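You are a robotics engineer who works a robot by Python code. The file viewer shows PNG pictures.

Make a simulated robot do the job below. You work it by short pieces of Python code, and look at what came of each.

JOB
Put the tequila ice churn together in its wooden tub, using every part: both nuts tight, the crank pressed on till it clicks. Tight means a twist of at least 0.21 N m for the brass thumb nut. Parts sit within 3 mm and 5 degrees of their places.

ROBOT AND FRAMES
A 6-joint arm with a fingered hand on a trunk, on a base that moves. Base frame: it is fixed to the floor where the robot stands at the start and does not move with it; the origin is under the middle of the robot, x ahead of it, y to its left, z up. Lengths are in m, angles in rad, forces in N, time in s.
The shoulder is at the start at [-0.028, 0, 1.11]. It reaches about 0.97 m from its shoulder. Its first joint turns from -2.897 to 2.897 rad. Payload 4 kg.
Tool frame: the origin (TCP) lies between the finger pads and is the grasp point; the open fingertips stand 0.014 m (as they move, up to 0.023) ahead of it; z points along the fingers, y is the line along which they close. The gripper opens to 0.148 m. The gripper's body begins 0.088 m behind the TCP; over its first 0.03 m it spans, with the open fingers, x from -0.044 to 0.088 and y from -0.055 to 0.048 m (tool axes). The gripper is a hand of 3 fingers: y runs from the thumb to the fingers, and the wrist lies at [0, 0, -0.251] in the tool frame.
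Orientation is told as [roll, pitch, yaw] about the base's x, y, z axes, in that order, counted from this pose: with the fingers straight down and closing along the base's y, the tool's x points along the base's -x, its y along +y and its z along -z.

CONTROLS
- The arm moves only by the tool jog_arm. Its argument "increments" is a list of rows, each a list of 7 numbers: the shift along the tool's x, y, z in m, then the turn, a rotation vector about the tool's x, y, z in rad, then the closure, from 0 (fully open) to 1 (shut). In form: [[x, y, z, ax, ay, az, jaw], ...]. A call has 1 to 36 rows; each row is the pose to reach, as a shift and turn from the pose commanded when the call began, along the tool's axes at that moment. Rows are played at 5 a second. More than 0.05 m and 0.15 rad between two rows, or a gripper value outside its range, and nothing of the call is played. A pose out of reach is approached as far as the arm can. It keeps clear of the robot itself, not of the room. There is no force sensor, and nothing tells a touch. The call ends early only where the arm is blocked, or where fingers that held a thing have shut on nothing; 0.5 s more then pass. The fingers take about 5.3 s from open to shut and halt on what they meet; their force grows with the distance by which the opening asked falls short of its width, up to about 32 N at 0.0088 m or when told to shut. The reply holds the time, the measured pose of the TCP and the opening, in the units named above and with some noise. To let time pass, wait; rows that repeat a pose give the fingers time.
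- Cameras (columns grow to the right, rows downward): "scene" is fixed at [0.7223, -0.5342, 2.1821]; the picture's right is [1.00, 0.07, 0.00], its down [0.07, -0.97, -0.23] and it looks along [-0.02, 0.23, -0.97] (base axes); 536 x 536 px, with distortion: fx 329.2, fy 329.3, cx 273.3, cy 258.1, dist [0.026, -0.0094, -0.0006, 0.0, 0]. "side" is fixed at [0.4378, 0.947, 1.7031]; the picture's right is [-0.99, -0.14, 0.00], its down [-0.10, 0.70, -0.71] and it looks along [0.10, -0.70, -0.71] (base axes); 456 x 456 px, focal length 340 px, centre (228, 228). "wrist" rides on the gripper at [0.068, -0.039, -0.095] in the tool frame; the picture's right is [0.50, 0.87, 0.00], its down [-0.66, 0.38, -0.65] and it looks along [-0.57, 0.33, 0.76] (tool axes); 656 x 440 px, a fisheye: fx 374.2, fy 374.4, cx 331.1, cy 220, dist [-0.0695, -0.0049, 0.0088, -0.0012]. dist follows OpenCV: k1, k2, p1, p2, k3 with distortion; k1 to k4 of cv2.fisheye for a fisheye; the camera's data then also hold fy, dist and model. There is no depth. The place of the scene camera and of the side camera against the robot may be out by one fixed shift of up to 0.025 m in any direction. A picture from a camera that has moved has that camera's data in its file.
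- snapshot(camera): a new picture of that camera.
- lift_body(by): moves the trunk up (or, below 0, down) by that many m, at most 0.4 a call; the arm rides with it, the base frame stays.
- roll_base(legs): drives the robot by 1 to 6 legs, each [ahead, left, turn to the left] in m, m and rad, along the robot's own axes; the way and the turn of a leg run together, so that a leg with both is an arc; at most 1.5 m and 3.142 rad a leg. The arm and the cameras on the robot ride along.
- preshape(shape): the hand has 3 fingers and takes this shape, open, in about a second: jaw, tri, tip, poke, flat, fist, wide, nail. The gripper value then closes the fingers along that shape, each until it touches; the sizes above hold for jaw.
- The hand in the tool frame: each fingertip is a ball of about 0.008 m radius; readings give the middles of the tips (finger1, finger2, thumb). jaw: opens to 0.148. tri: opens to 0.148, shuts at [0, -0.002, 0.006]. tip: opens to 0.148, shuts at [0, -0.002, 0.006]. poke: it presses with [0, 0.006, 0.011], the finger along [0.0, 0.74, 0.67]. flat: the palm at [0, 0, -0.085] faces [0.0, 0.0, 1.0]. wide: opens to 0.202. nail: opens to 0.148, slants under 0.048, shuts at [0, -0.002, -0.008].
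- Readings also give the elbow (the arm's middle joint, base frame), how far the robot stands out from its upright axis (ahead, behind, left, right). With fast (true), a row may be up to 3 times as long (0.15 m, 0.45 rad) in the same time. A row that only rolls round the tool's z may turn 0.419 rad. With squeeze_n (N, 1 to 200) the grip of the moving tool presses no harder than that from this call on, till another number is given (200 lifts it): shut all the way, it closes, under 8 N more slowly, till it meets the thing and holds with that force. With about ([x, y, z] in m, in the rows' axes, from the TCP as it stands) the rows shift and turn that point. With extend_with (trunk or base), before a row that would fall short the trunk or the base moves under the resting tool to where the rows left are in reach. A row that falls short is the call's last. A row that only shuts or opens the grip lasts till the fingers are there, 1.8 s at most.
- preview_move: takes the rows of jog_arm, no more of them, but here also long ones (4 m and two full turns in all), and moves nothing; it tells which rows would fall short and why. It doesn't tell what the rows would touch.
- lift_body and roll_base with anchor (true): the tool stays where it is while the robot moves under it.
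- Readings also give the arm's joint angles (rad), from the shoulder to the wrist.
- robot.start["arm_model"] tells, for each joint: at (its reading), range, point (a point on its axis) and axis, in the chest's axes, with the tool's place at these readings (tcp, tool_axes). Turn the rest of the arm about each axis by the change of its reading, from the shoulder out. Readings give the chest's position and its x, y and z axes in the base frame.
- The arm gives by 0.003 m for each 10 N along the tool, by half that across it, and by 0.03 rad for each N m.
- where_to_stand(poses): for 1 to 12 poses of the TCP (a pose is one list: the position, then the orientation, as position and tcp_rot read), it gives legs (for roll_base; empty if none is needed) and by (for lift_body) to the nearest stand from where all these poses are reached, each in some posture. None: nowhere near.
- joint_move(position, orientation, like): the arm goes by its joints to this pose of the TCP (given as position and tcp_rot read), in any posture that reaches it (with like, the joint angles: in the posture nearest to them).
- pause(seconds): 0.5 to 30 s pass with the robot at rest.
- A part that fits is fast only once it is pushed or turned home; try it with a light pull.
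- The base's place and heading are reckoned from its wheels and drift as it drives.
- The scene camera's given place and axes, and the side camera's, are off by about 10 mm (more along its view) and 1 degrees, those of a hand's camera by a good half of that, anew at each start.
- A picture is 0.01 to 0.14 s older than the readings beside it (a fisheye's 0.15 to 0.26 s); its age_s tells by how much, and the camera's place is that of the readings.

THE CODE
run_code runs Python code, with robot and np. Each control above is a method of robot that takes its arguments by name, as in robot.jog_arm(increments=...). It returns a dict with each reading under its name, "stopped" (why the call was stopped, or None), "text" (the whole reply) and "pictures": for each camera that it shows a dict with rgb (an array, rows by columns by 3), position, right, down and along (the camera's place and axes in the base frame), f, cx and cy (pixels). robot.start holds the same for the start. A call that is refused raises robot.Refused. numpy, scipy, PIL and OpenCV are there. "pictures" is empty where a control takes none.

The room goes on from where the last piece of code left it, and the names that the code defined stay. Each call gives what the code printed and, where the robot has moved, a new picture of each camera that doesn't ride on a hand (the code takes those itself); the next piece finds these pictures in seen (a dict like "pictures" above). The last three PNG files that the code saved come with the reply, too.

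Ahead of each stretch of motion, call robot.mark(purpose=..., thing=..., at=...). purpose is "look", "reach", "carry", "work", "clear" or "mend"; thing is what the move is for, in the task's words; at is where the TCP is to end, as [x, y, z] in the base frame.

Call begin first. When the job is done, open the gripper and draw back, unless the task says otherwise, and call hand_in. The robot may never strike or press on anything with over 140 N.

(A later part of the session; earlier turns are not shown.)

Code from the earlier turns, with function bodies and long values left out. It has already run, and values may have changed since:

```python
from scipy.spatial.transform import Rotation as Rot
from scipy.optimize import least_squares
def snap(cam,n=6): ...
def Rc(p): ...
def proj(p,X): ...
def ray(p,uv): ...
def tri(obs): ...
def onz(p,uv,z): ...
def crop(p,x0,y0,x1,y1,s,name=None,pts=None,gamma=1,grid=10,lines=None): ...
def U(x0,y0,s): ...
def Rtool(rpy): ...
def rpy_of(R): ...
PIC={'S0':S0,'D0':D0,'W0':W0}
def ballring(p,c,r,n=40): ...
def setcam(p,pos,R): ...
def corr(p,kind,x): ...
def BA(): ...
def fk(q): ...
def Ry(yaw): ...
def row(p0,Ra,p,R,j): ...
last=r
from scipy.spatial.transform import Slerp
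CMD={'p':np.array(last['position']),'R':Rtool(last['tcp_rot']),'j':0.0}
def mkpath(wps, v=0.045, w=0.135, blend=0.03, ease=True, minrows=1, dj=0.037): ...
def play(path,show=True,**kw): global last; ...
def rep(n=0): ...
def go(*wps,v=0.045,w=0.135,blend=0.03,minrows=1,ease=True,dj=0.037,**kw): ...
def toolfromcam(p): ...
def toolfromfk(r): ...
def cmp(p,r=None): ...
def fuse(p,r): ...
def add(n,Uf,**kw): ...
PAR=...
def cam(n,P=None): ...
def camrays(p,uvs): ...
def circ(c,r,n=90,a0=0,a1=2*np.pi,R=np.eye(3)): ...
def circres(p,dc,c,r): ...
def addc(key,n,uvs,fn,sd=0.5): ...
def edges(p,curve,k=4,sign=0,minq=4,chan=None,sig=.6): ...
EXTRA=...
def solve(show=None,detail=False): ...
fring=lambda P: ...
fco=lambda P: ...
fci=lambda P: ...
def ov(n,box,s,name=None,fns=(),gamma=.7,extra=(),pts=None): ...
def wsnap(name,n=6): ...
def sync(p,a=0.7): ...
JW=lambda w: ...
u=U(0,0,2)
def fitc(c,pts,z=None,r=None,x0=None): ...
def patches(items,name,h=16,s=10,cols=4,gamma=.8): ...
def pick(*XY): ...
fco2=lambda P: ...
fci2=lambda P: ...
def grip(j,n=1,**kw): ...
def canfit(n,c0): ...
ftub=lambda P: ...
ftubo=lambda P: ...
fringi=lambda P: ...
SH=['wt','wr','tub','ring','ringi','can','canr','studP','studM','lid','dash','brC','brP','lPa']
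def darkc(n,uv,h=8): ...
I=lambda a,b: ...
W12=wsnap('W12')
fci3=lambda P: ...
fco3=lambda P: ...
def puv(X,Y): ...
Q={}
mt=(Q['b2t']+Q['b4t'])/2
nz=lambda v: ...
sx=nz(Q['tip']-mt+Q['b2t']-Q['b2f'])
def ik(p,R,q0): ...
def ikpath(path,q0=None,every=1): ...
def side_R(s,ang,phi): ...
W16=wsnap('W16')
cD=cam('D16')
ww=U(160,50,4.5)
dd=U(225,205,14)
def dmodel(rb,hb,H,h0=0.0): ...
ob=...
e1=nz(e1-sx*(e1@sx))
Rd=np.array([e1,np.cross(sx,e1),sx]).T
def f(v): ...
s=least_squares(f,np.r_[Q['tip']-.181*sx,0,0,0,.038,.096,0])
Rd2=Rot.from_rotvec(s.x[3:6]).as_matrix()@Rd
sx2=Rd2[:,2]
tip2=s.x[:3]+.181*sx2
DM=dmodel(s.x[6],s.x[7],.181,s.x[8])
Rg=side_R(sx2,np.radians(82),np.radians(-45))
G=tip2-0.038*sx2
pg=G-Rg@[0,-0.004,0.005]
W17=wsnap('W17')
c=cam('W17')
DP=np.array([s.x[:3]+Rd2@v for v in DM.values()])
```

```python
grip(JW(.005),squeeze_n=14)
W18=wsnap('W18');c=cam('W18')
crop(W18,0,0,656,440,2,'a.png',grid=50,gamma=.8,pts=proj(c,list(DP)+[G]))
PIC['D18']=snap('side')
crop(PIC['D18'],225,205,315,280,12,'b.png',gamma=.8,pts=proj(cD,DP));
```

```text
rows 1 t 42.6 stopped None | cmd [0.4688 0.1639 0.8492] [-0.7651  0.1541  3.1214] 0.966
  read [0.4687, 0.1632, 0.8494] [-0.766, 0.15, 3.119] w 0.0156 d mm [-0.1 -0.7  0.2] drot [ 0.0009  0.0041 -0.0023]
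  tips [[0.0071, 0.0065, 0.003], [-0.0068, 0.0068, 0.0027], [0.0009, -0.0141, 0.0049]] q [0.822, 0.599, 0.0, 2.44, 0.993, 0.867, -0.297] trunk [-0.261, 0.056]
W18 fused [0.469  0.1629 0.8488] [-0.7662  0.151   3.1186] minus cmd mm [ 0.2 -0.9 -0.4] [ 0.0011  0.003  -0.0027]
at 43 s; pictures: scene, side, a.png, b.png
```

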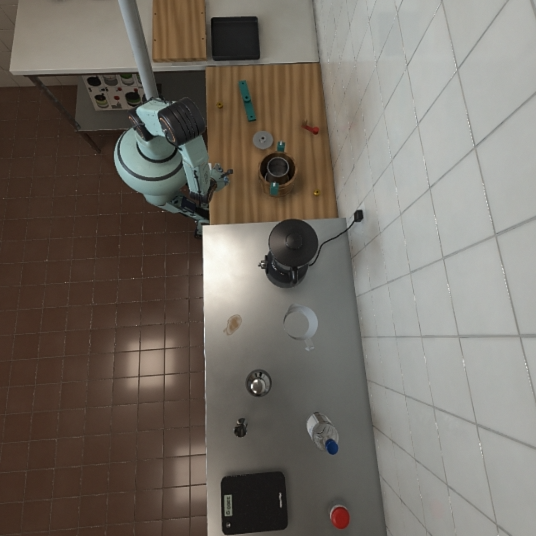

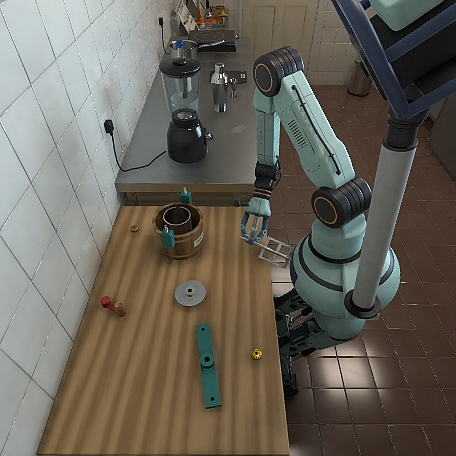

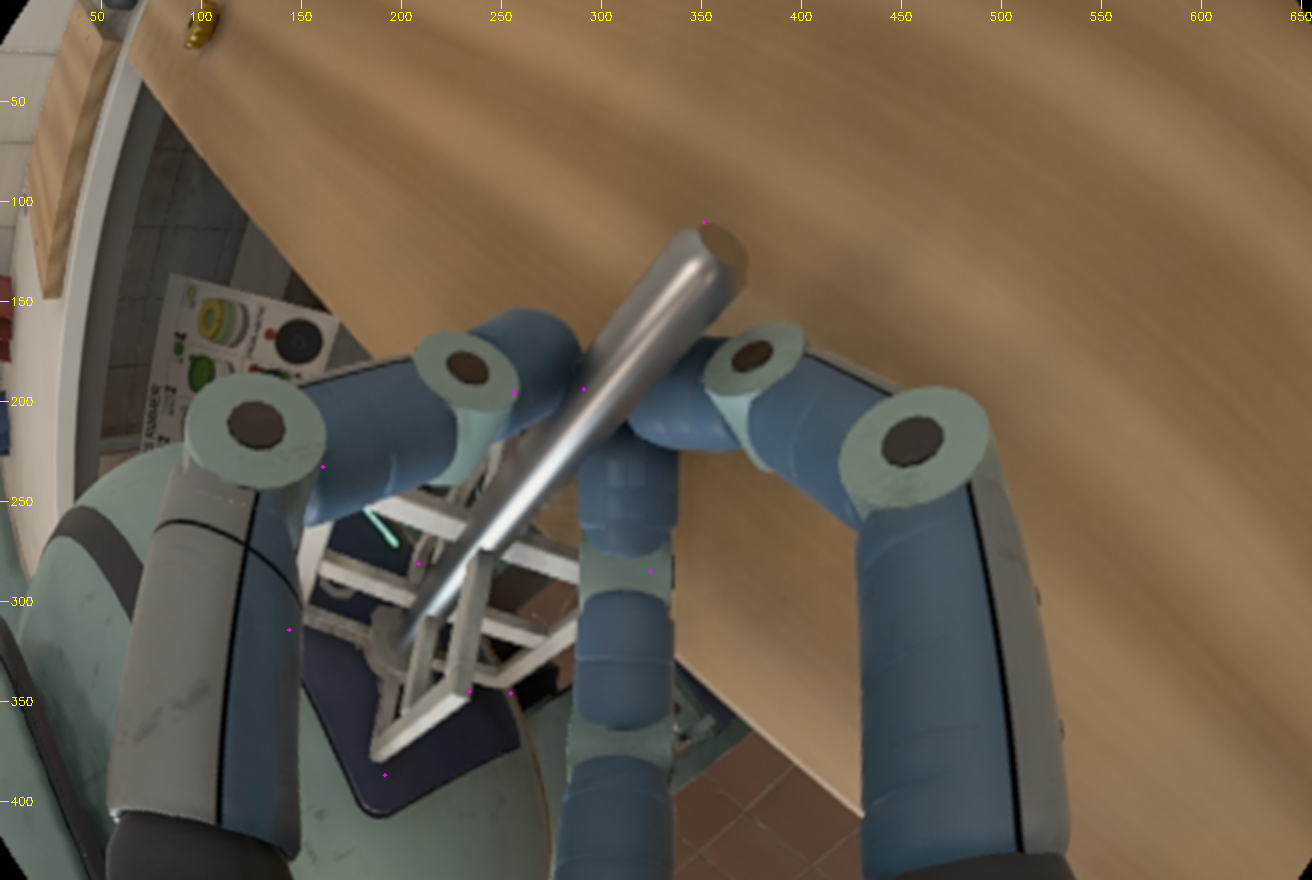

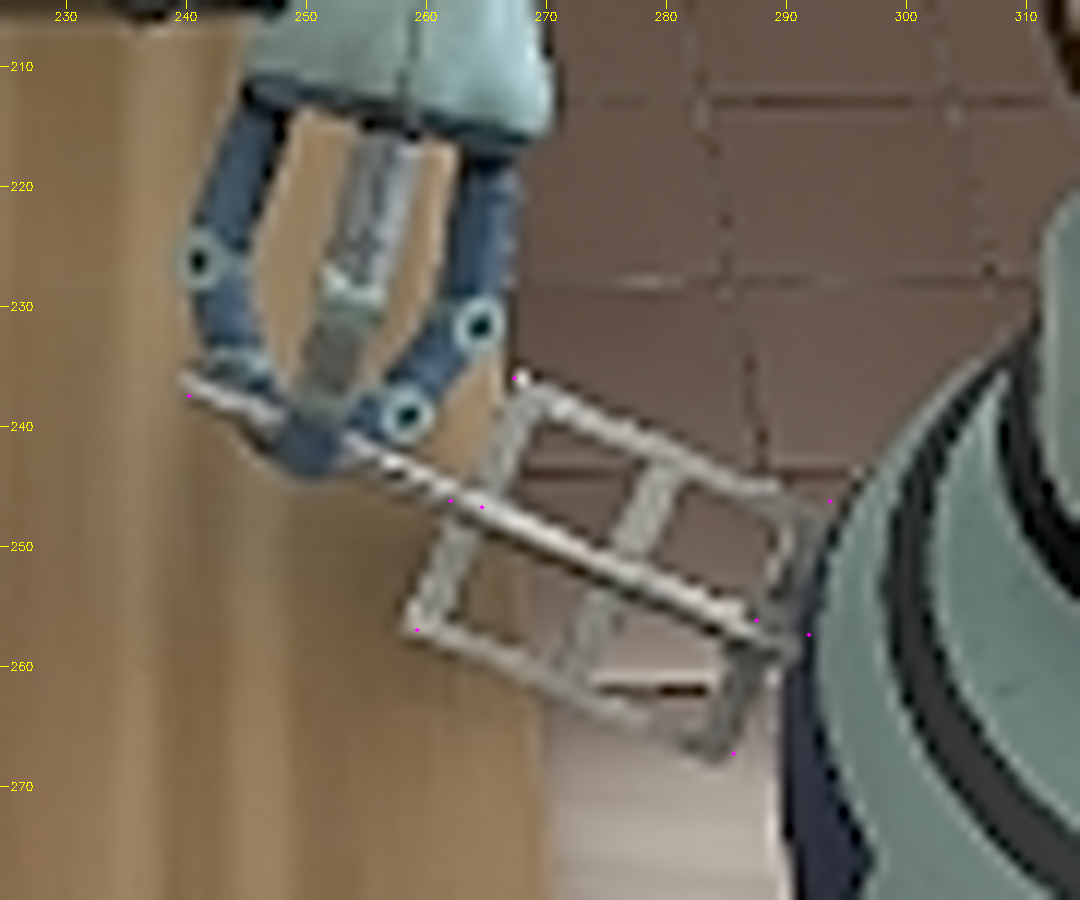

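```python
DM=dmodel(.0385,.0965,.181,0)
def dfit(ob,p0,R0_):
    def f(v):
        R=Rot.from_rotvec(v[3:6]).as_matrix()@R0_
        return np.concatenate([(proj(cc,v[:3]+R@DM[k])[0]-uv)/s for cc,k,uv,s in ob])
    s=least_squares(f,np.r_[p0,0,0,0],loss='soft_l1');R=Rot.from_rotvec(s.x[3:6]).as_matrix()@R0_
    print('res',np.round(s.fun,1));print('foot',s.x[:3],'axis',R[:,2],'tip',s.x[:3]+.181*R[:,2]);return s.x[:3],R
d12=U(225,205,12)
pd_,Rd_=dfit([(c,'tip',u(724,248),1),(c,'b2t',u(462,692),1.5),(c,'b2f',u(374,760),1.5),(c,'b3f',u(502,684),1.5),(cD,'tip',d12(183+5,380-3),.5),(cD,'b2t',d12(520+5,370-3),.5),(cD,'b4t',d12(405+5,625-3),.5),(cD,'b4f',d12(722+5,755-3),.5)],s.x[:3],Rd2)
Tp=c['tR'].T@(pd_-c['tp']);TR=c['tR'].T@Rd_;print('in tool',Tp,TR[:,2],Tp-TR[:,2]*Tp[0]/TR[0,2])
def tool_for(pd,Rd): 
    R=Rd@TR.T;return pd-R@Tp,R
DA=np.array(list(DM.values()))
def tilt(R,a): return Rot.from_rotvec(a*nz(np.cross(R[:,2],[0,0,1]))).as_matrix()@R
p1=pd_+0.075*Rd_[:,2]+[0,0,.002];R2=tilt(Rd_,np.radians(12));p2=np.array([0.435,0.175,0]);p2[2]=.8025+.003-(DA@R2.T)[:,2].min()
for p,R in [(pd_,Rd_),(p1,Rd_),(p2,R2)]:
    a,b=tool_for(p,R);print('b3f',p+R@DM['b3f'],'b4f',p+R@DM['b4f'],'tip',p+R@DM['tip'],'tcp',a,'cam',a+b@[.085,-.045,-.105],'f1 joint',a+b@[.05,.03,-.035])
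sync(W18,.8)
path=mkpath([(*tool_for(p1,Rd_),None),(*tool_for(p2,R2),None)],v=0.012,w=.07,blend=.01);ikpath(path,every=3)
```

```text
res [ 0.  -0.1 -0.   1.  -0.4  0.4  0.1  0.1  0.8  0.4 -1.1  1.5 -0.1  0.1 -1.2  1.4]
foot [0.3328 0.1912 0.8127] axis [ 0.9516 -0.1701  0.256 ] tip [0.5051 0.1604 0.859 ]
in tool [-0.1406 -0.0077  0.0283] [ 0.9829  0.031  -0.1815] [ 0.     -0.0032  0.0023]
b3f [0.3356 0.1648 0.7848] b4f [0.3443 0.2185 0.788 ] tip [0.5051 0.1604 0.859 ] tcp [0.469  0.1629 0.8488] cam [0.536  0.121  0.9672] f1 joint [0.5167 0.1159 0.8607]
b3f [0.407  0.1521 0.806 ] b4f [0.4157 0.2057 0.8092] tip [0.5765 0.1477 0.8802] tcp [0.5404 0.1502 0.87  ] cam [0.6074 0.1082 0.9884] f1 joint [0.5881 0.1032 0.8819]
b3f [0.4433 0.1476 0.8055] b4f [0.4514 0.2014 0.8085] tip [0.594  0.1466 0.9129] tcp [0.5608 0.1486 0.8954] cam [0.602  0.1112 1.0265] f1 joint [0.6049 0.1022 0.9185]
0 [0.474 0.162 0.85 ] [ 0.81  0.59  0.    2.43  0.99  0.88 -0.28] 0.0 wrist [ 0.443 -0.011  1.029] 
3 [0.506 0.156 0.86 ] [ 0.76  0.57  0.    2.35  0.97  0.92 -0.17] 0.0 wrist [ 0.475 -0.017  1.039] 
6 [0.538 0.151 0.87 ] [ 0.72  0.56  0.    2.27  0.96  0.97 -0.07] 0.0 wrist [ 0.507 -0.023  1.049] 
9 [0.559 0.149 0.893] [ 0.74  0.49  0.    2.32  1.09  0.97 -0.27] 0.0 wrist [ 0.495 -0.019  1.068] 
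10 [0.561 0.149 0.895] [ 0.74  0.49  0.    2.33  1.11  0.98 -0.3 ] 0.0 wrist [ 0.493 -0.018  1.07 ]
at 43 s; pictures: none, as the robot has not moved
```

```python
robot.mark(purpose='mend',thing='dasher',at=[float(a) for a in path[-1][0]])
play(path)
W19=wsnap('W19');c=cam('W19')
DP=np.array([c['tp']+c['tR']@(Tp+TR@v) for v in DM.values()])
crop(W19,0,0,656,440,2,'a.png',grid=50,gamma=.8,pts=proj(c,DP))
PIC['D19']=snap('side')
crop(PIC['D19'],195,195,285,270,12,'b.png',gamma=.8,pts=proj(cD,DP));
```

```text
rows 11 t 45.2 stopped None | cmd [0.5608 0.1486 0.8954] [-0.7322  0.3579  3.1272] 0.966
  read [0.56, 0.1497, 0.8969] [-0.733, 0.362, 3.128] w 0.0157 d mm [-0.8  1.1  1.5] drot [ 0.0007 -0.0041  0.0011]
  tips [[0.0082, 0.0041, 0.0028], [-0.0082, 0.0065, 0.0035], [0.0, -0.0162, 0.0059]] q [0.738, 0.482, 0.0, 2.332, 1.112, 0.977, -0.304] trunk [-0.261, 0.056]
W19 fused [0.5604 0.1495 0.8965] [-0.733   0.3621  3.1268] minus cmd mm [-0.4  0.9  1. ] [ 0.0007 -0.0043 -0.0002]
at 45 s; pictures: scene, side, a.png, b.png
```

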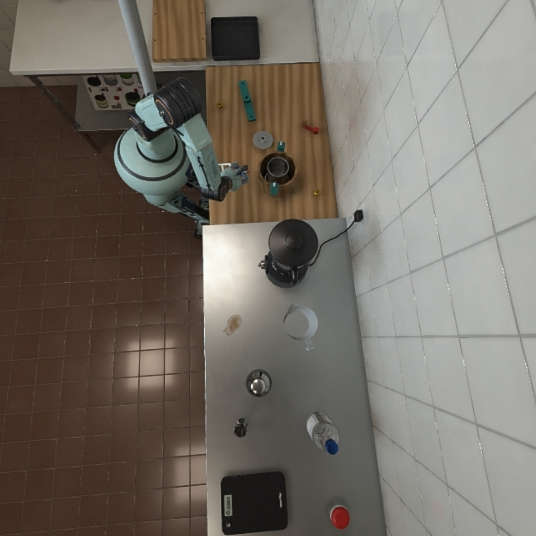

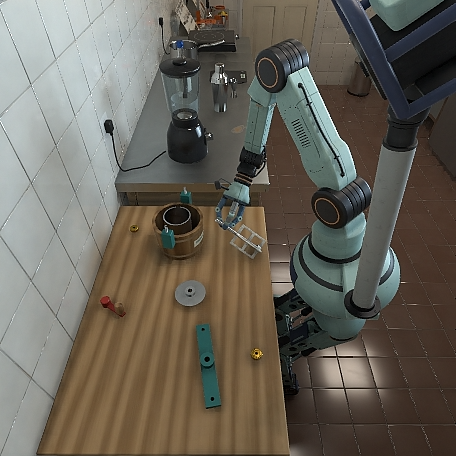

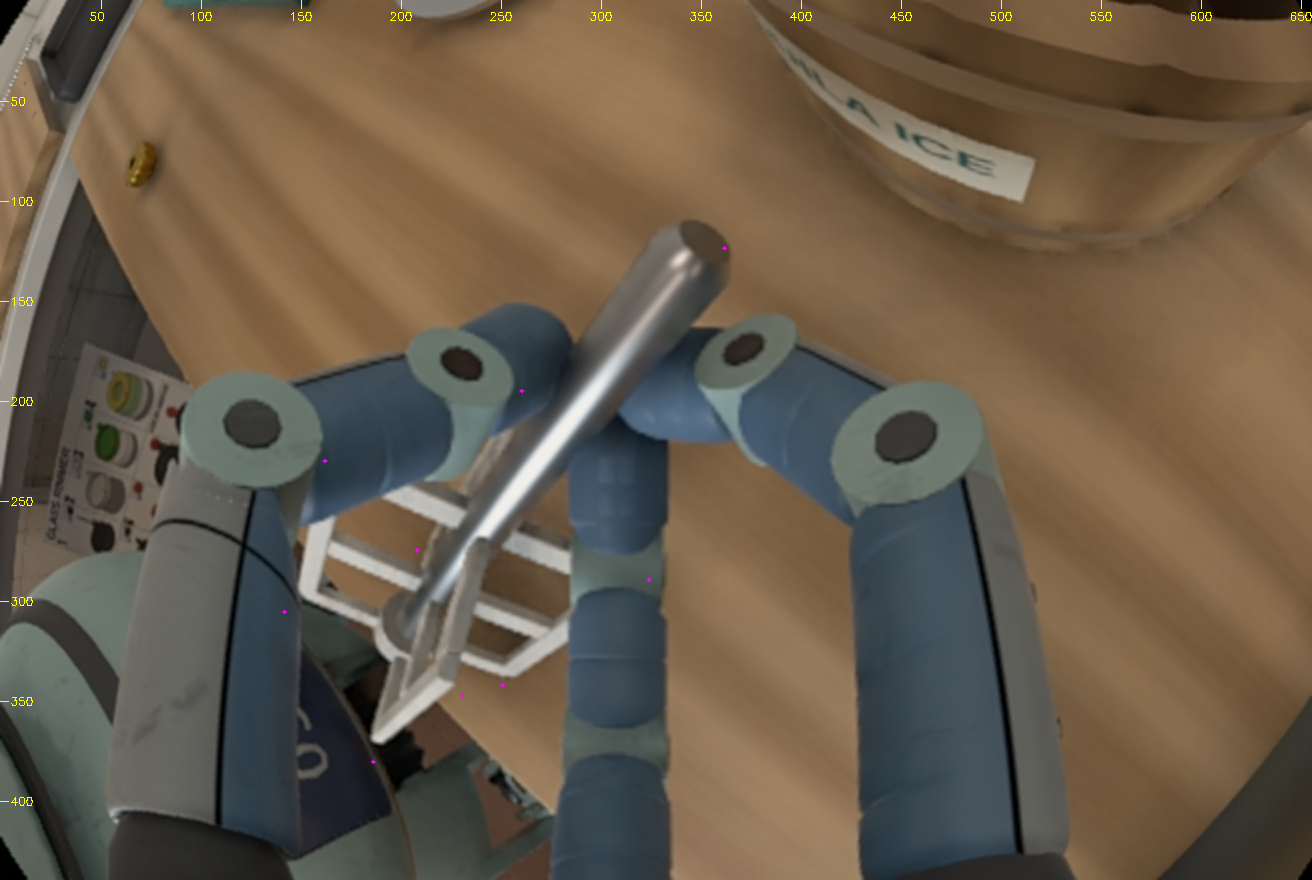

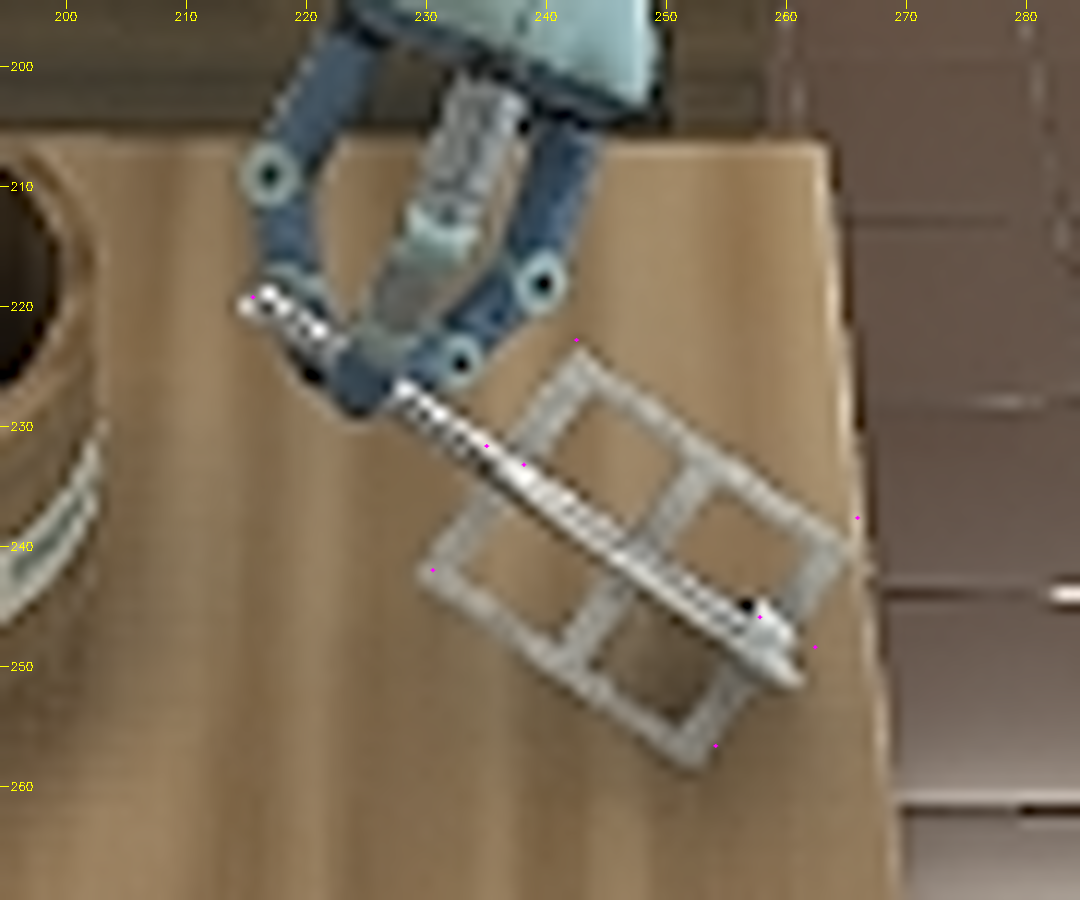

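```python
d12=U(195,195,12)
pd_,Rd_=dfit([(c,'tip',u(704,243),1),(c,'b2t',u(448,677),1.5),(c,'b2f',u(376,742),1.5),(c,'b3f',u(505,676),1.5),(c,'b1f',u(298,594),1.5),(cD,'tip',d12(243+5,295-3),.7),(cD,'b2t',d12(580+5,348-3),.5),(cD,'b4t',d12(418+5,572-3),.5),(cD,'b4f',d12(700+5,768-3),.5),(cD,'b2f',d12(855+5,543-3),.5)],p2,R2)
Tp=c['tR'].T@(pd_-c['tp']);TR=c['tR'].T@Rd_;print('in tool',Tp,TR[:,2],Tp-TR[:,2]*Tp[0]/TR[0,2]);print(pd_+Rd_@DM['b3f'],pd_+Rd_@DM['b4f'])
sync(W19,.8)
rem=np.arccos(Rd_[2,2]);wps=[]
for fr in np.linspace(0,1,7)[1:]:
    R=tilt(Rd_,rem*fr);p=pd_+(np.array([0.535,0.18,0])-pd_)*fr;p[2]=.8025+.005*min(1,fr*2)-(DA@R.T)[:,2].min()
    a,b=tool_for(p,R);wps.append((a,b,None));print(np.round(p,3),'tip',p+R@DM['tip'],'cam',a+b@[.085,-.045,-.105])
path=mkpath(wps,v=0.012,w=.085,blend=.005);ikpath(path,every=3)
print(robot.preview_move(increments=[row(CMD['p'],CMD['R'],*a) for a in path])['text'])
```

```text
res [-0.   0.  -0.   0.7 -0.7  0.6  1.3 -0.1 -0.6 -0.5  0.9  0.9 -1.1  1.4  0.4  1.4 -0.8 -0.8 -1.3 -0. ]
foot [0.4372 0.1789 0.8264] axis [ 0.8564 -0.1615  0.4905] tip [0.5922 0.1497 0.9151]
in tool [-0.1404 -0.0059  0.0346] [ 0.9767  0.0072 -0.2143] [ 0.     -0.0049  0.0038]
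[0.4454 0.1498 0.8025] [0.4553 0.2033 0.8028]
[0.453 0.179 0.825] tip [0.5908 0.1532 0.9404] cam [0.58   0.1193 1.0539]
[0.47  0.179 0.824] tip [0.5851 0.1575 0.9614] cam [0.5548 0.1273 1.0724]
[0.486 0.179 0.821] tip [0.5759 0.1625 0.9776] cam [0.5268 0.1359 1.0826]
[0.502 0.18  0.817] tip [0.5638 0.168  0.9868] cam [0.4973 0.1447 1.0827]
[0.519 0.18  0.812] tip [0.5499 0.1739 0.9905] cam [0.4678 0.1535 1.0741]
[0.535 0.18  0.808] tip [0.535  0.18   0.9885] cam [0.4396 0.1621 1.0573]
0 [0.561 0.15  0.901] [ 0.75  0.47  0.    2.35  1.14  0.98 -0.36] 0.0 wrist [ 0.486 -0.016  1.074] 
3 [0.562 0.155 0.927] [ 0.81  0.41  0.    2.47  1.32  1.03 -0.71] 0.0 wrist [ 0.446 -0.004  1.084] 
6 [0.557 0.16  0.946] [ 0.88  0.41  0.    2.57  1.46  1.14 -1.08] 0.0 wrist [0.406 0.009 1.077] LIM
9 [0.548 0.166 0.953] [ 0.95  0.51  0.    2.65  1.55  1.28 -1.48] 0.0 wrist [0.369 0.02  1.051] LIM
12 [0.536 0.173 0.953] [ 1.01  0.7   0.    2.68  1.56  1.45 -1.88] 0.0 wrist [0.338 0.031 1.011] LIM
13 [0.535 0.174 0.952] [ 1.02  0.72  0.    2.68  1.55  1.47 -1.93] 0.0 wrist [0.335 0.032 1.006] LIM
would fall short: row 8, 9, 10, 11, 12, 13, 14 (row 8: joint 3 at its end (1 is at the shoulder); short by 0.007 m and 0.087 rad; no clear posture reaches the last pose from here; it does with the base 0.071 m ahead and 0.071 to the left; it does with the tool turned by [0.052, 0.035, 0.262] rad about the base axes; with extend_with the robot looks for a place from which the rows are in reach)
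fingertips at the last pose, as now bent (base frame): [[0.542, 0.173, 0.959], [0.54, 0.17, 0.943], [0.531, 0.191, 0.95]]
at 45 s; pictures: scene, side
```

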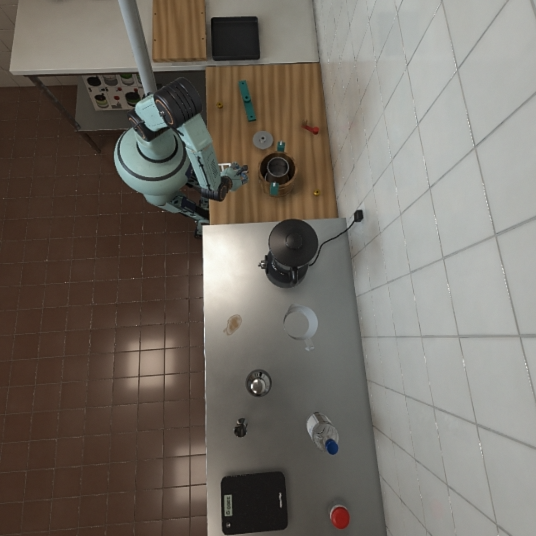

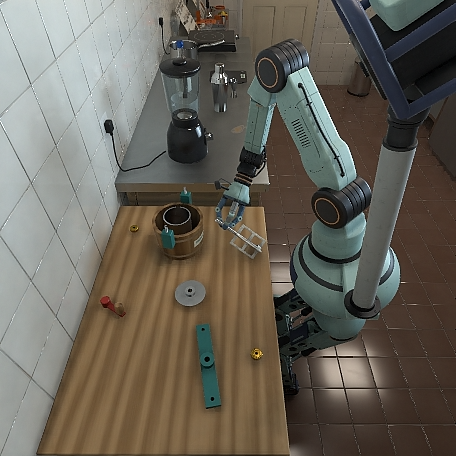

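```python
wps=[]
for fr in np.linspace(0,1,7)[1:]:
    R=Rot.from_rotvec([0,0,0.52*fr**1.3]).as_matrix()@tilt(Rd_,rem*fr);p=pd_+(np.array([0.54,0.17,0])-pd_)*fr;p[2]=.8025+.005*min(1,fr*2)-(DA@R.T)[:,2].min()
    a,b=tool_for(p,R);wps.append((a,b,None))
path=mkpath(wps,v=0.012,w=.085,blend=.005);ikpath(path,every=3)
pv=robot.preview_move(increments=[row(CMD['p'],CMD['R'],*a) for a in path])['text'];print(pv)
assert pv.startswith('every')
robot.mark(purpose='mend',thing='dasher',at=[float(a) for a in path[-1][0]])
play(path)
W20=wsnap('W20');c=cam('W20')
DP=np.array([c['tp']+c['tR']@(Tp+TR@v) for v in DM.values()])
crop(W20,0,0,656,440,2,'a.png',grid=50,gamma=.8,pts=proj(c,DP))
PIC['D20']=snap('side')
crop(PIC['D20'],190,185,280,265,12,'b.png',gamma=.8,pts=proj(cD,DP));
for k,a,b in zip(DM,proj(c,DP),proj(cD,DP)):print(k,a*2,(b-[190,185]+.5)*12)
```

```text
0 [0.561 0.151 0.901] [ 0.74  0.47  0.    2.34  1.13  0.98 -0.35] 0.0 wrist [ 0.488 -0.016  1.073] 
3 [0.565 0.16  0.925] [ 0.77  0.42  0.    2.41  1.23  1.04 -0.65] 0.0 wrist [ 0.467 -0.008  1.083] 
6 [0.563 0.169 0.942] [ 0.81  0.43  0.    2.44  1.28  1.14 -0.93] 0.0 wrist [ 0.451 -0.009  1.08 ] 
9 [0.557 0.172 0.951] [ 0.85  0.49  0.    2.44  1.26  1.25 -1.2 ] 0.0 wrist [ 0.439 -0.019  1.062] 
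12 [0.549 0.17  0.954] [ 0.89  0.59  0.    2.38  1.19  1.38 -1.43] 0.0 wrist [ 0.435 -0.039  1.034] 
15 [0.543 0.165 0.952] [ 0.9   0.69  0.    2.3   1.11  1.48 -1.58] 0.0 wrist [ 0.44  -0.058  1.006] 
every row is in reach
fingertips at the last pose, as now bent (base frame): [[0.55, 0.167, 0.959], [0.549, 0.164, 0.943], [0.531, 0.177, 0.95]]
rows 16 t 48.9 stopped None | cmd [0.5429 0.1646 0.9521] [ 0.0335  1.3547 -1.9684] 0.966
  read [0.5427, 0.1663, 0.9521] [0.017, 1.356, -1.983] w 0.0157 d mm [-0.2  1.7 -0. ] drot [0.0026 0.0027 0.0016]
  tips [[0.0082, 0.0041, 0.0028], [-0.0078, 0.005, 0.0029], [0.0, -0.0162, 0.0059]] q [0.899, 0.695, 0.0, 2.304, 1.117, 1.482, -1.58] trunk [-0.261, 0.056]
W20 fused [0.5428 0.1655 0.9516] [ 0.02    1.3565 -1.9805] minus cmd mm [-0.1  0.9 -0.5] [0.0028 0.0019 0.0011]
tip [703.4532 242.5763] [491.8066 297.6126]
b1t [328.9878 443.6261] [606.1773 579.9174]
b1f [295.5555 592.0083] [597.0099 810.188 ]
b2t [447.3664 678.6004] [565.1666 443.8684]
b2f [373.4538 743.3806] [558.5781 674.6792]
b3t [646.4468 575.7056] [375.8246 468.9906]
b3f [508.5349 675.1266] [379.8656 699.7773]
b4t [530.5003 383.3993] [410.6895 606.7896]
b4f [431.5975 538.3182] [412.8321 836.9302]
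at 49 s; pictures: scene, side, a.png, b.png
```

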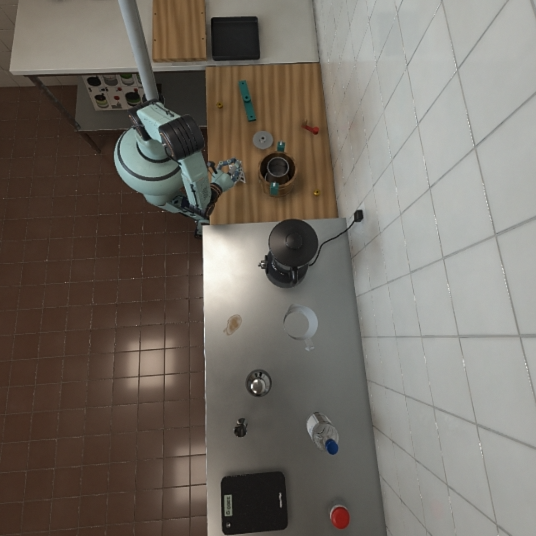

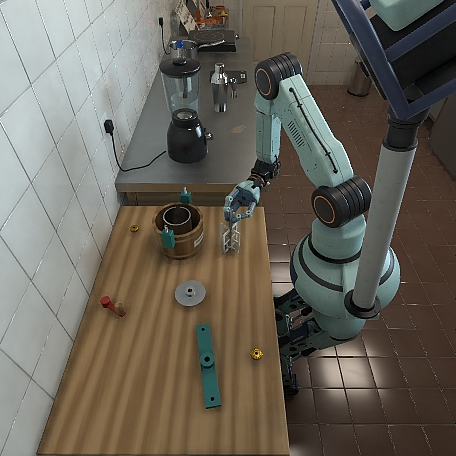

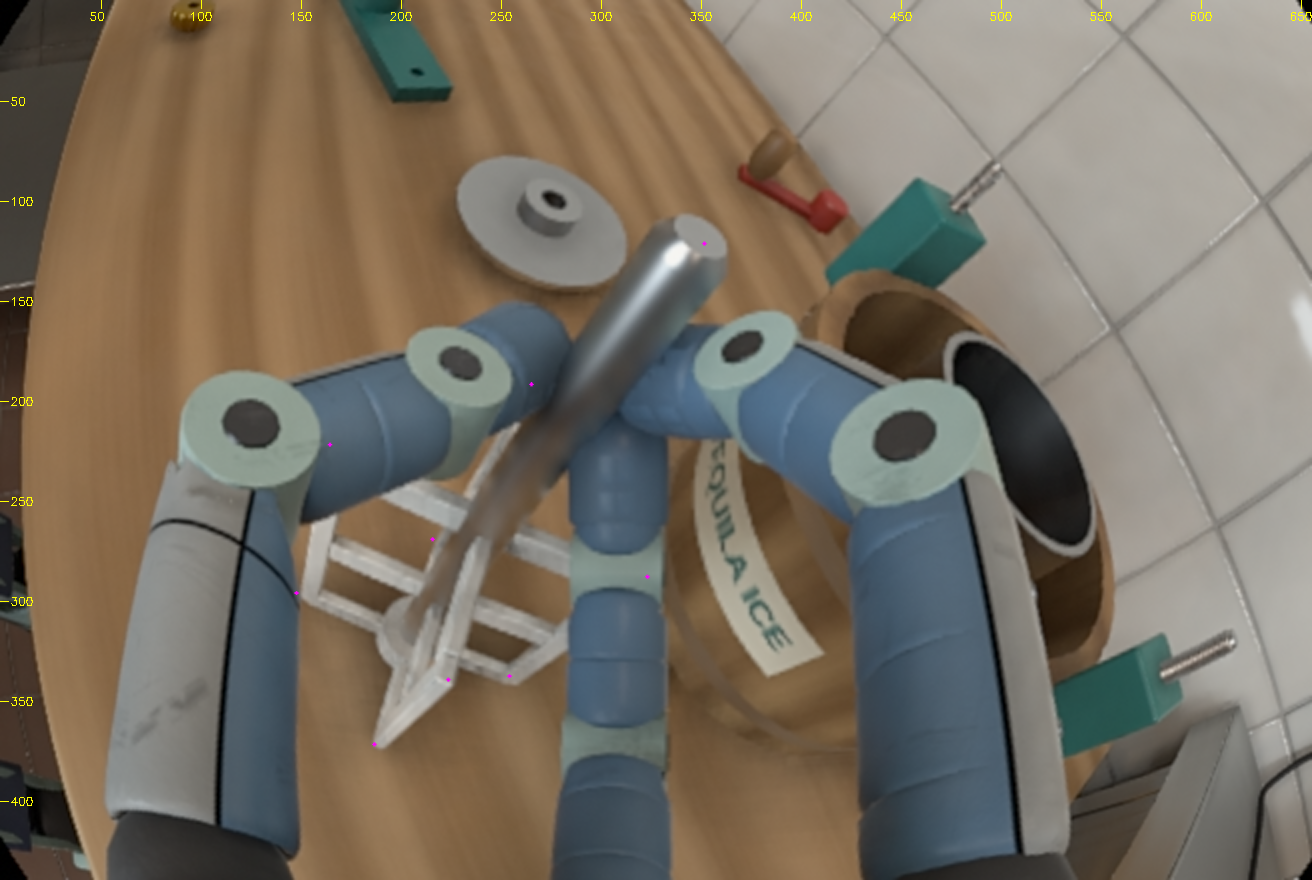

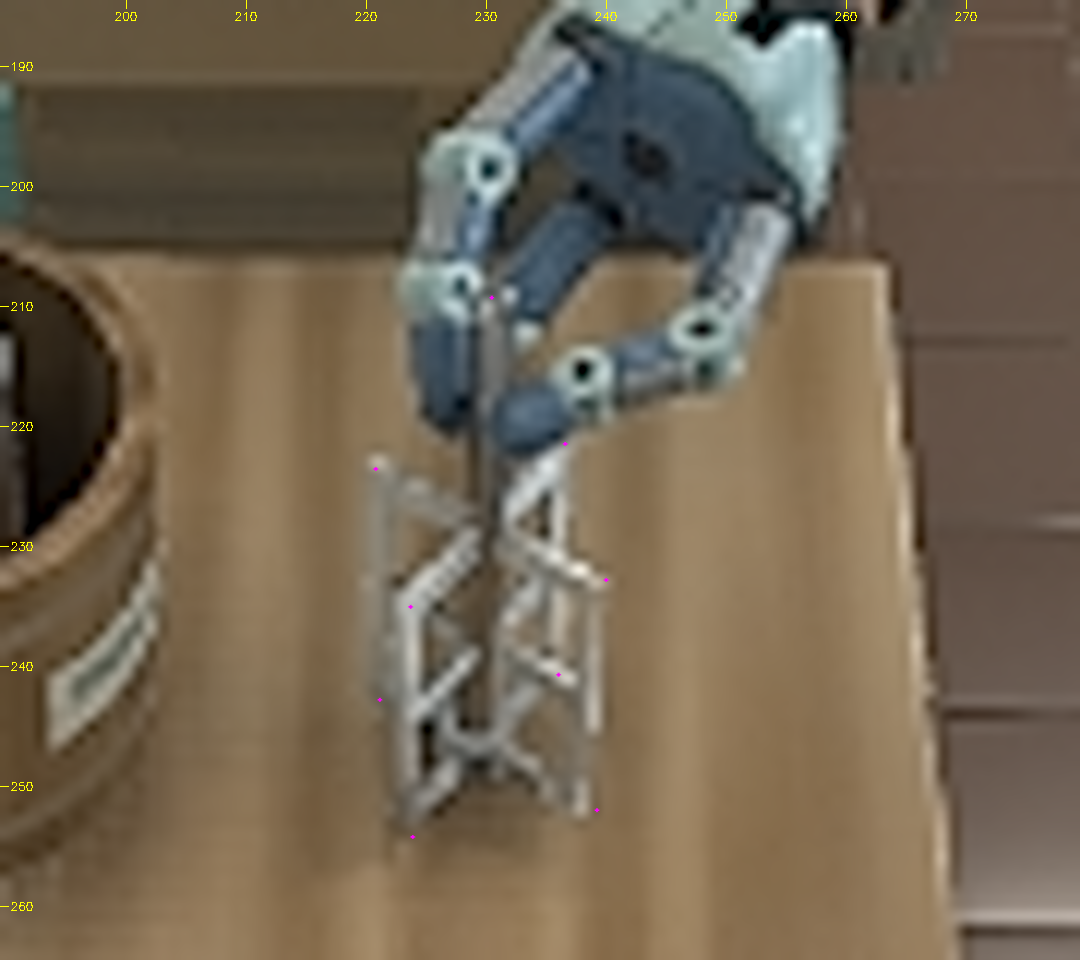

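```python
patches([('W20','studP',None),('W20','studM',None),('W20','lid',None),('W20','brM',None),('W20','labTM',None),('W20','labBM',None),('W20','lPb',None),('W20','lPa',None),('W13','studP',None),('W13','studM',None),('W13','lPb',None),('W13','lPa',None),('W13','hub',None),('W19','labTM',None),('W19','labBM',None),('W19','nutA',None)],'a.png')
crop(W12,230,0,400,270,4.5,'b.png',grid=20,gamma=.8);
```

```text
at 49 s; pictures: a.png, b.png
```

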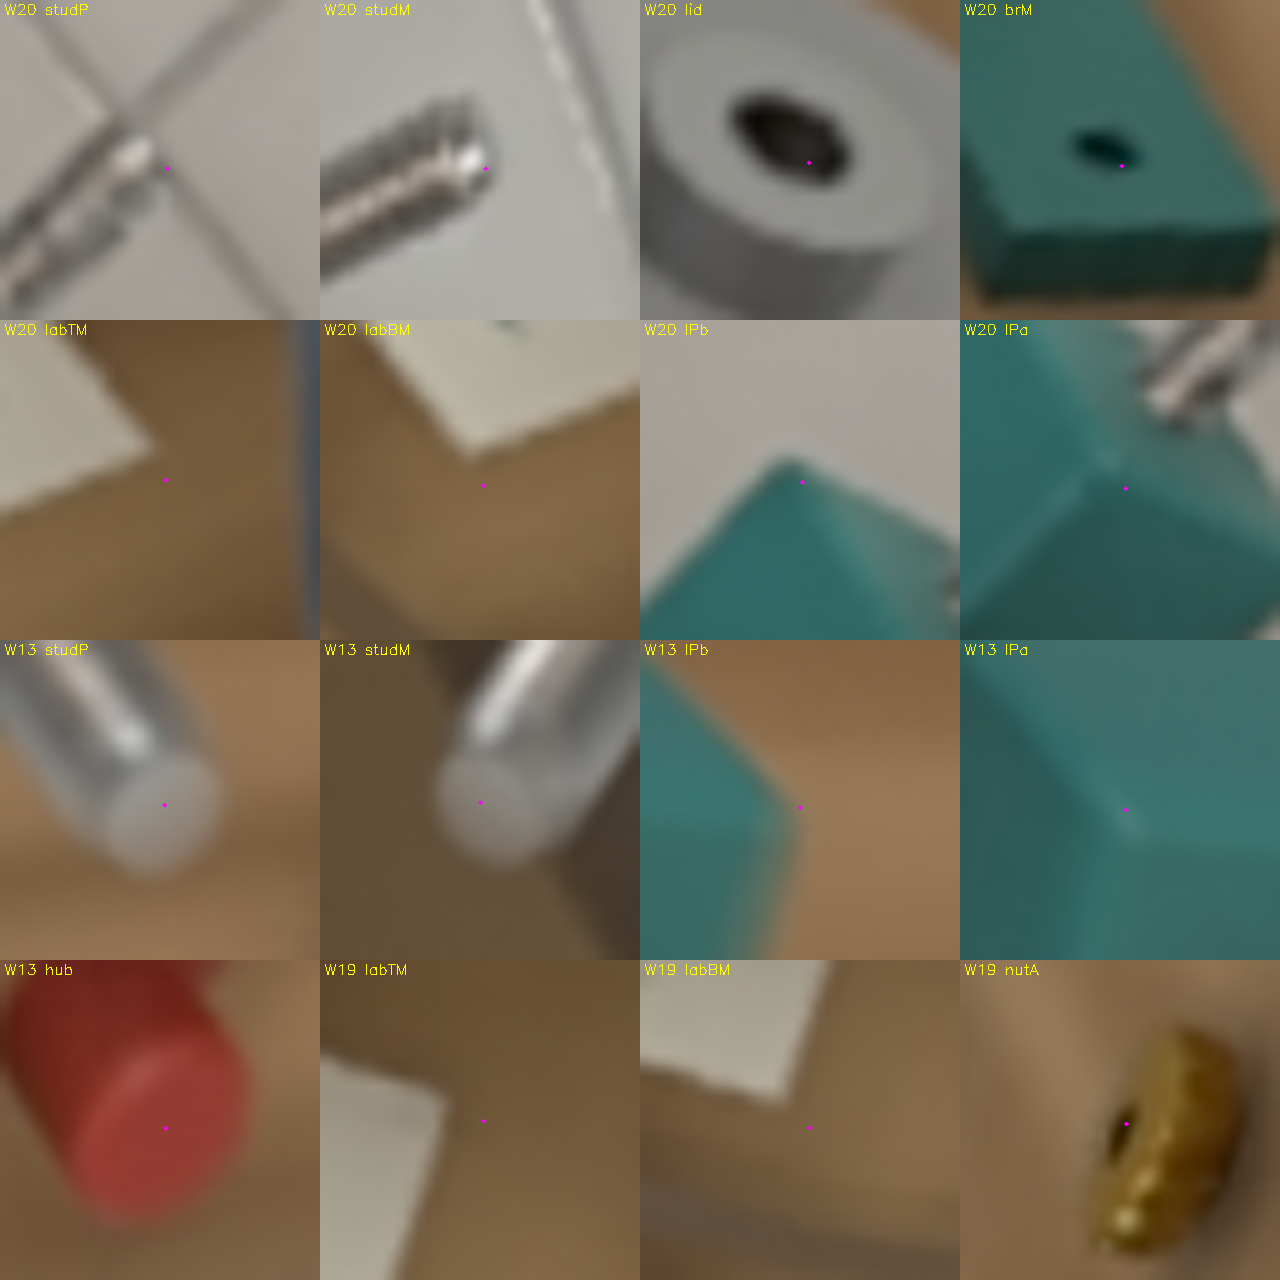

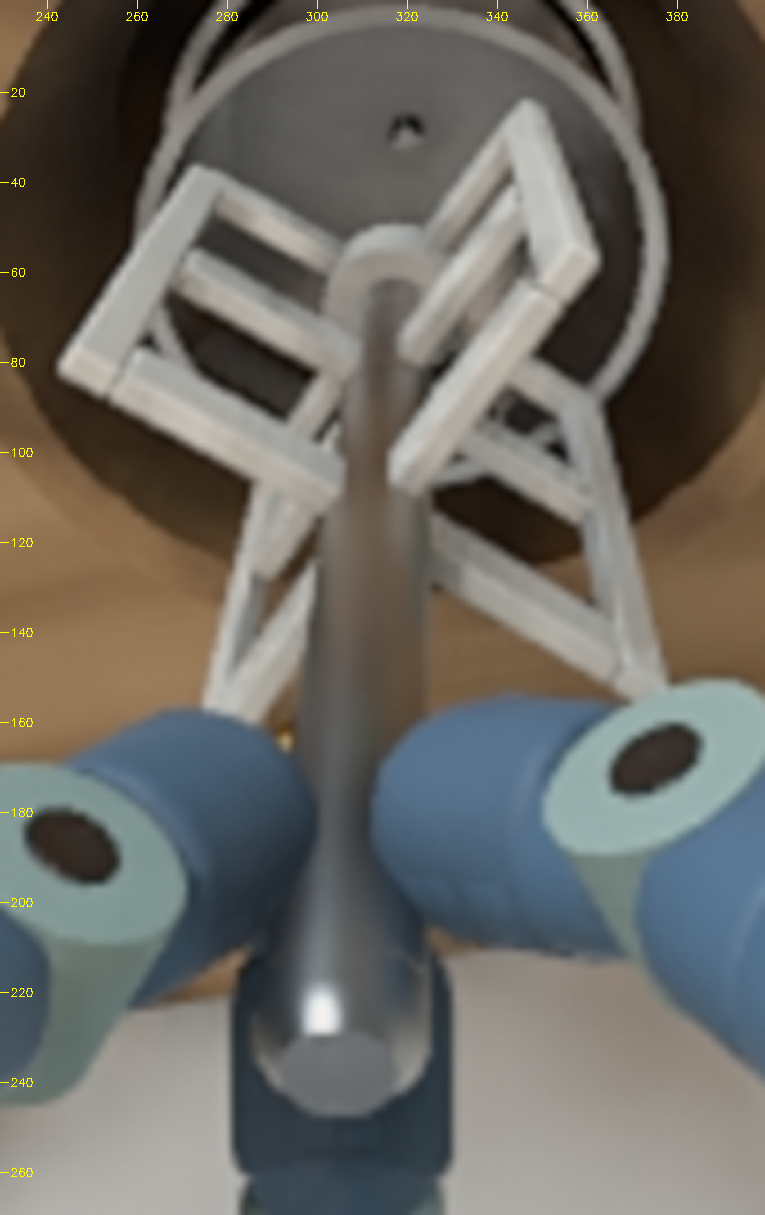

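```python
pick((148,143),(487,140),(791,139),(1107,150),(156,449),(468,459),(787,452),(1108,466),(162,816),(494,808),(805,819),(1138,832),(159,1131),(448,1097),(786,1106),(1122,1135))
c=cam('W13');e=edges(c,proj(c,circ(*fring(PAR),80)),3,sign=-1);e=e[e[:,1]<55];addc('ring','W13',e[::2],fring,.7)
PAR['can4']=PAR['can3'].copy();fci4=lambda P:(P['can4'],P['canr'][1]);EXTRA['c4']=lambda P:[(P['can4'][2]-P['can3'][2])/.0001]
e=edges(c,proj(c,circ(PAR['can3'],.0413,50)),5,sign=1);addc('cani','W13',e[e[:,1]<152],fci4,.7)
c=cam('W20');e=edges(c,proj(c,circ(PAR['can3'],.0413,40))-[2,2.5],4,sign=1);addc('cani','W20',e[(e[:,1]<186)|(e[:,0]>512)],fci4,.7)
solve(SH+['can3','can4','hub','nutA','eW12','eW13','eW19','eW20'])
c=cam('W12');w12=U(230,0,4.5)
a=np.radians(150);Rg0=Rot.from_rotvec([0,0,a]).as_matrix()
p12,R12=dfit([(c,'tip',w12(338,1074),.5),(c,'b1t',w12(588,252),1),(c,'b1f',w12(533,101),1),(c,'b2t',w12(64,357),1),(c,'b2f',w12(193,168),1.5),(c,'b4f',w12(600,407),2)],[.719,.173,.951],Rg0)
print('in tool',c['tR'].T@(p12-c['tp']))
for k in ['b1f','b2f','b3f','b4f']: print(k,np.linalg.norm((p12+R12@DM[k]-PAR['can3'])[:2]))
c=cam('W20');cD=cam('D20');d12=U(190,185,12)
pd_,Rd_=dfit([(c,'tip',u(700,236),1),(c,'b2t',u(446,683),1.5),(c,'b2f',u(377,748),1.5),(c,'b3f',u(513,684),1.5),(c,'b1f',u(300,600),1.5),(cD,'b1t',d12(603,583),.7),(cD,'b3t',d12(372,460),.7),(cD,'b4t',d12(403,600),.7),(cD,'b1f',d12(588,812),.7)],wps[-1][0]+wps[-1][1]@Tp,wps[-1][1]@TR)
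```

```text
cost 111.96508470079479 888
wt [ 0.0026  0.0077 -0.    ] +- [0.3 0.3 0.5]
wr [ 0.0027 -0.0059  0.0056] +- [0.9 1.  1.2]
tub [0.7182 0.1732 0.9227 0.0746] +- [0.5 0.3 0.6 0.2]
ring [0.8312 0.0541] +- [1.  0.2]
ringi [0.0497] +- [0.2]
can [0.503  0.0713 0.9234] +- [0.4 0.4 0.5]
canr [0.0448 0.0412] +- [0.1 0.1]
studP [0.7244 0.2681 0.9838] +- [0.5 0.4 0.5]
studM [0.7121 0.0786 0.9837] +- [0.5 0.4 0.5]
lid [0.6362 0.3782 0.8207] +- [0.5 0.5 0.7]
dash [0.4784 0.3685 0.984 ] +- [0.5 0.5 0.8]
brC [0.5403 0.5857 0.8259] +- [0.6 0.8 0.9]
brP [0.51   0.6757 0.8098] +- [0.7 0.9 0.8]
lPa [0.7089 0.2574 0.9549] +- [0.5 0.4 0.5]
can3 [0.7182 0.1745 0.9379] +- [0.5 0.4 0.5]
can4 [0.7189 0.1733 0.9379] +- [0.5 0.3 0.5]
hub [0.8835 0.4507 0.82  ] +- [1.  0.7 0.9]
nutA [0.4127 0.5443 0.8141] +- [0.6 0.9 0.9]
eW12 [ 0.0004 -0.0002  0.0012 -0.0005  0.0001  0.0011] +- [0.4 0.3 0.5 1.1 1.1 1.2]
eW13 [-0.0007 -0.0002  0.0001  0.0004 -0.0002  0.0009] +- [0.3 0.3 0.3 1.  1.  1.1]
eW19 [ 0.0002 -0.0002  0.0002  0.0007  0.0002 -0.0013] +- [0.5 0.4 0.5 1.2 1.2 1.3]
eW20 [ 0.0009 -0.0006 -0.0007  0.0001 -0.     -0.001 ] +- [0.4 0.4 0.5 0.9 1.1 1.2]
  big ('knob', 'W12') [-0.9 -3. ]
  big ('tubi', 'W3') [ 0.1 -0.3 -1.3 -0.9  0.6  2.5  4.9]
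res [-0.   0.  -0.2 -0.3  0.5 -0.1  0.4  0.1 -0.3  0.2 -0.8  0.1]
foot [0.7198 0.1743 0.9543] axis [-0.0069 -0.0025  1.    ] tip [0.7186 0.1738 1.1353]
in tool [0.0003 0.0005 0.166 ]
b1f 0.037089689940463716
b2f 0.037695044061924074
b3f 0.039927659981115325
b4f 0.03935582173814605
res [-0.1  0.2  0.2 -0.7 -0.2  0.8  0.2 -0.1  0.  -0.6 -0.3 -0.6  0.3  0.   0.3  0.1  0.1 -1.1]
foot [0.5416 0.1676 0.8069] axis [-0.0084  0.0148  0.9999] tip [0.5401 0.1703 0.9879]
at 49 s; pictures: none, as the robot has not moved
```

```python
sync(cam('W20'),.7)
robot.mark(purpose='mend',thing='dasher',at=[0.541,0.168,1.025])
pl=CMD['p']+[0.0007,-0.0013,-0.0055];Rl=CMD['R']
path=mkpath([(pl,None,None)],v=.003,ease=False)+[(pl,Rl,CMD['j']),(pl,Rl,JW(.042))]
play(path)
Rv=Ry(-1.7);sl=Slerp([0,1],Rot.from_matrix([Rl,Rv]))
go((pl-0.025*Rl[:,2]+[0,0,.02],sl(.1).as_matrix(),JW(.048)),([0.533,0.150,1.02],sl(.5).as_matrix(),None),([0.541,0.168,1.02],Rv,JW(.042)),v=.02,w=.13,blend=.015)
W21=wsnap('W21');c=cam('W21');cmp(W21)
DP=np.array([np.r_[pd_[:2],.803]+tilt(Rd_,np.arccos(Rd_[2,2]))@v for v in DM.values()])
crop(W21,0,0,656,440,2,'a.png',grid=50,gamma=.8,pts=proj(c,DP));crop(W21,230,0,400,200,5,'b.png',grid=20,gamma=.8,pts=proj(c,DP));
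for k,a in zip(DM,proj(c,DP)):print(k,(a-[230,0]+.5)*5)
```

```text
rows 4 t 50.7 stopped None | cmd [0.5441 0.1635 0.9458] [ 0.024   1.3561 -1.9777] 0.716
  read [0.5457, 0.1633, 0.9466] [0.031, 1.348, -1.974] w 0.0418 d mm [ 1.6 -0.2  0.8] drot [-0.008   0.0018 -0.0032]
  tips [[0.0249, 0.0142, 0.0062], [-0.0245, 0.0143, 0.0062], [-0.0001, -0.0286, 0.0062]] q [0.897, 0.709, 0.0, 2.293, 1.121, 1.473, -1.585] trunk [-0.261, 0.056]
rows 13 t 53.7 stopped None | cmd [0.541 0.168 1.02 ] [ 0.   0.  -1.7] 0.716
  read [0.5407, 0.1675, 1.0203] [0.002, -0.002, -1.698] w 0.0423 d mm [-0.3 -0.5  0.3] drot [-0.0022 -0.0017  0.002 ]
  tips [[0.0248, 0.0145, 0.0065], [-0.0249, 0.0141, 0.0058], [-0.0001, -0.0286, 0.0062]] q [0.183, -0.14, 0.0, 2.337, 0.031, 0.799, -0.07] trunk [-0.261, 0.056]
W21 fused [0.5411 0.1675 1.0201] [ 0.0012 -0.0032 -1.698 ] minus cmd mm [ 0.1 -0.5  0.1] [-0.0034 -0.0008  0.002 ]
 cam  [0.5414 0.1661 1.0196] [-0.0015 -0.0032 -1.6976]
 fk   [0.5412 0.1685 1.0204] [ 0.0021 -0.0044 -1.6982]
 read [0.5407, 0.1675, 1.0203] [0.002, -0.002, -1.698] chest [0.2013, 0.2202, 1.1144] [0.1453, 0.0008, 0.9894]
tip [398.6647 764.6881]
b1t [212.9932 200.416 ]
b1f [296.2171  79.6089]
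b2t [205.6585 603.4599]
b2f [282.6238 371.288 ]
b3t [630.4618 628.1689]
b3f [595.1313 389.8639]
b4t [679.9792 227.9562]
b4f [626.5061  99.5827]
at 54 s; pictures: scene, side, a.png, b.png
```

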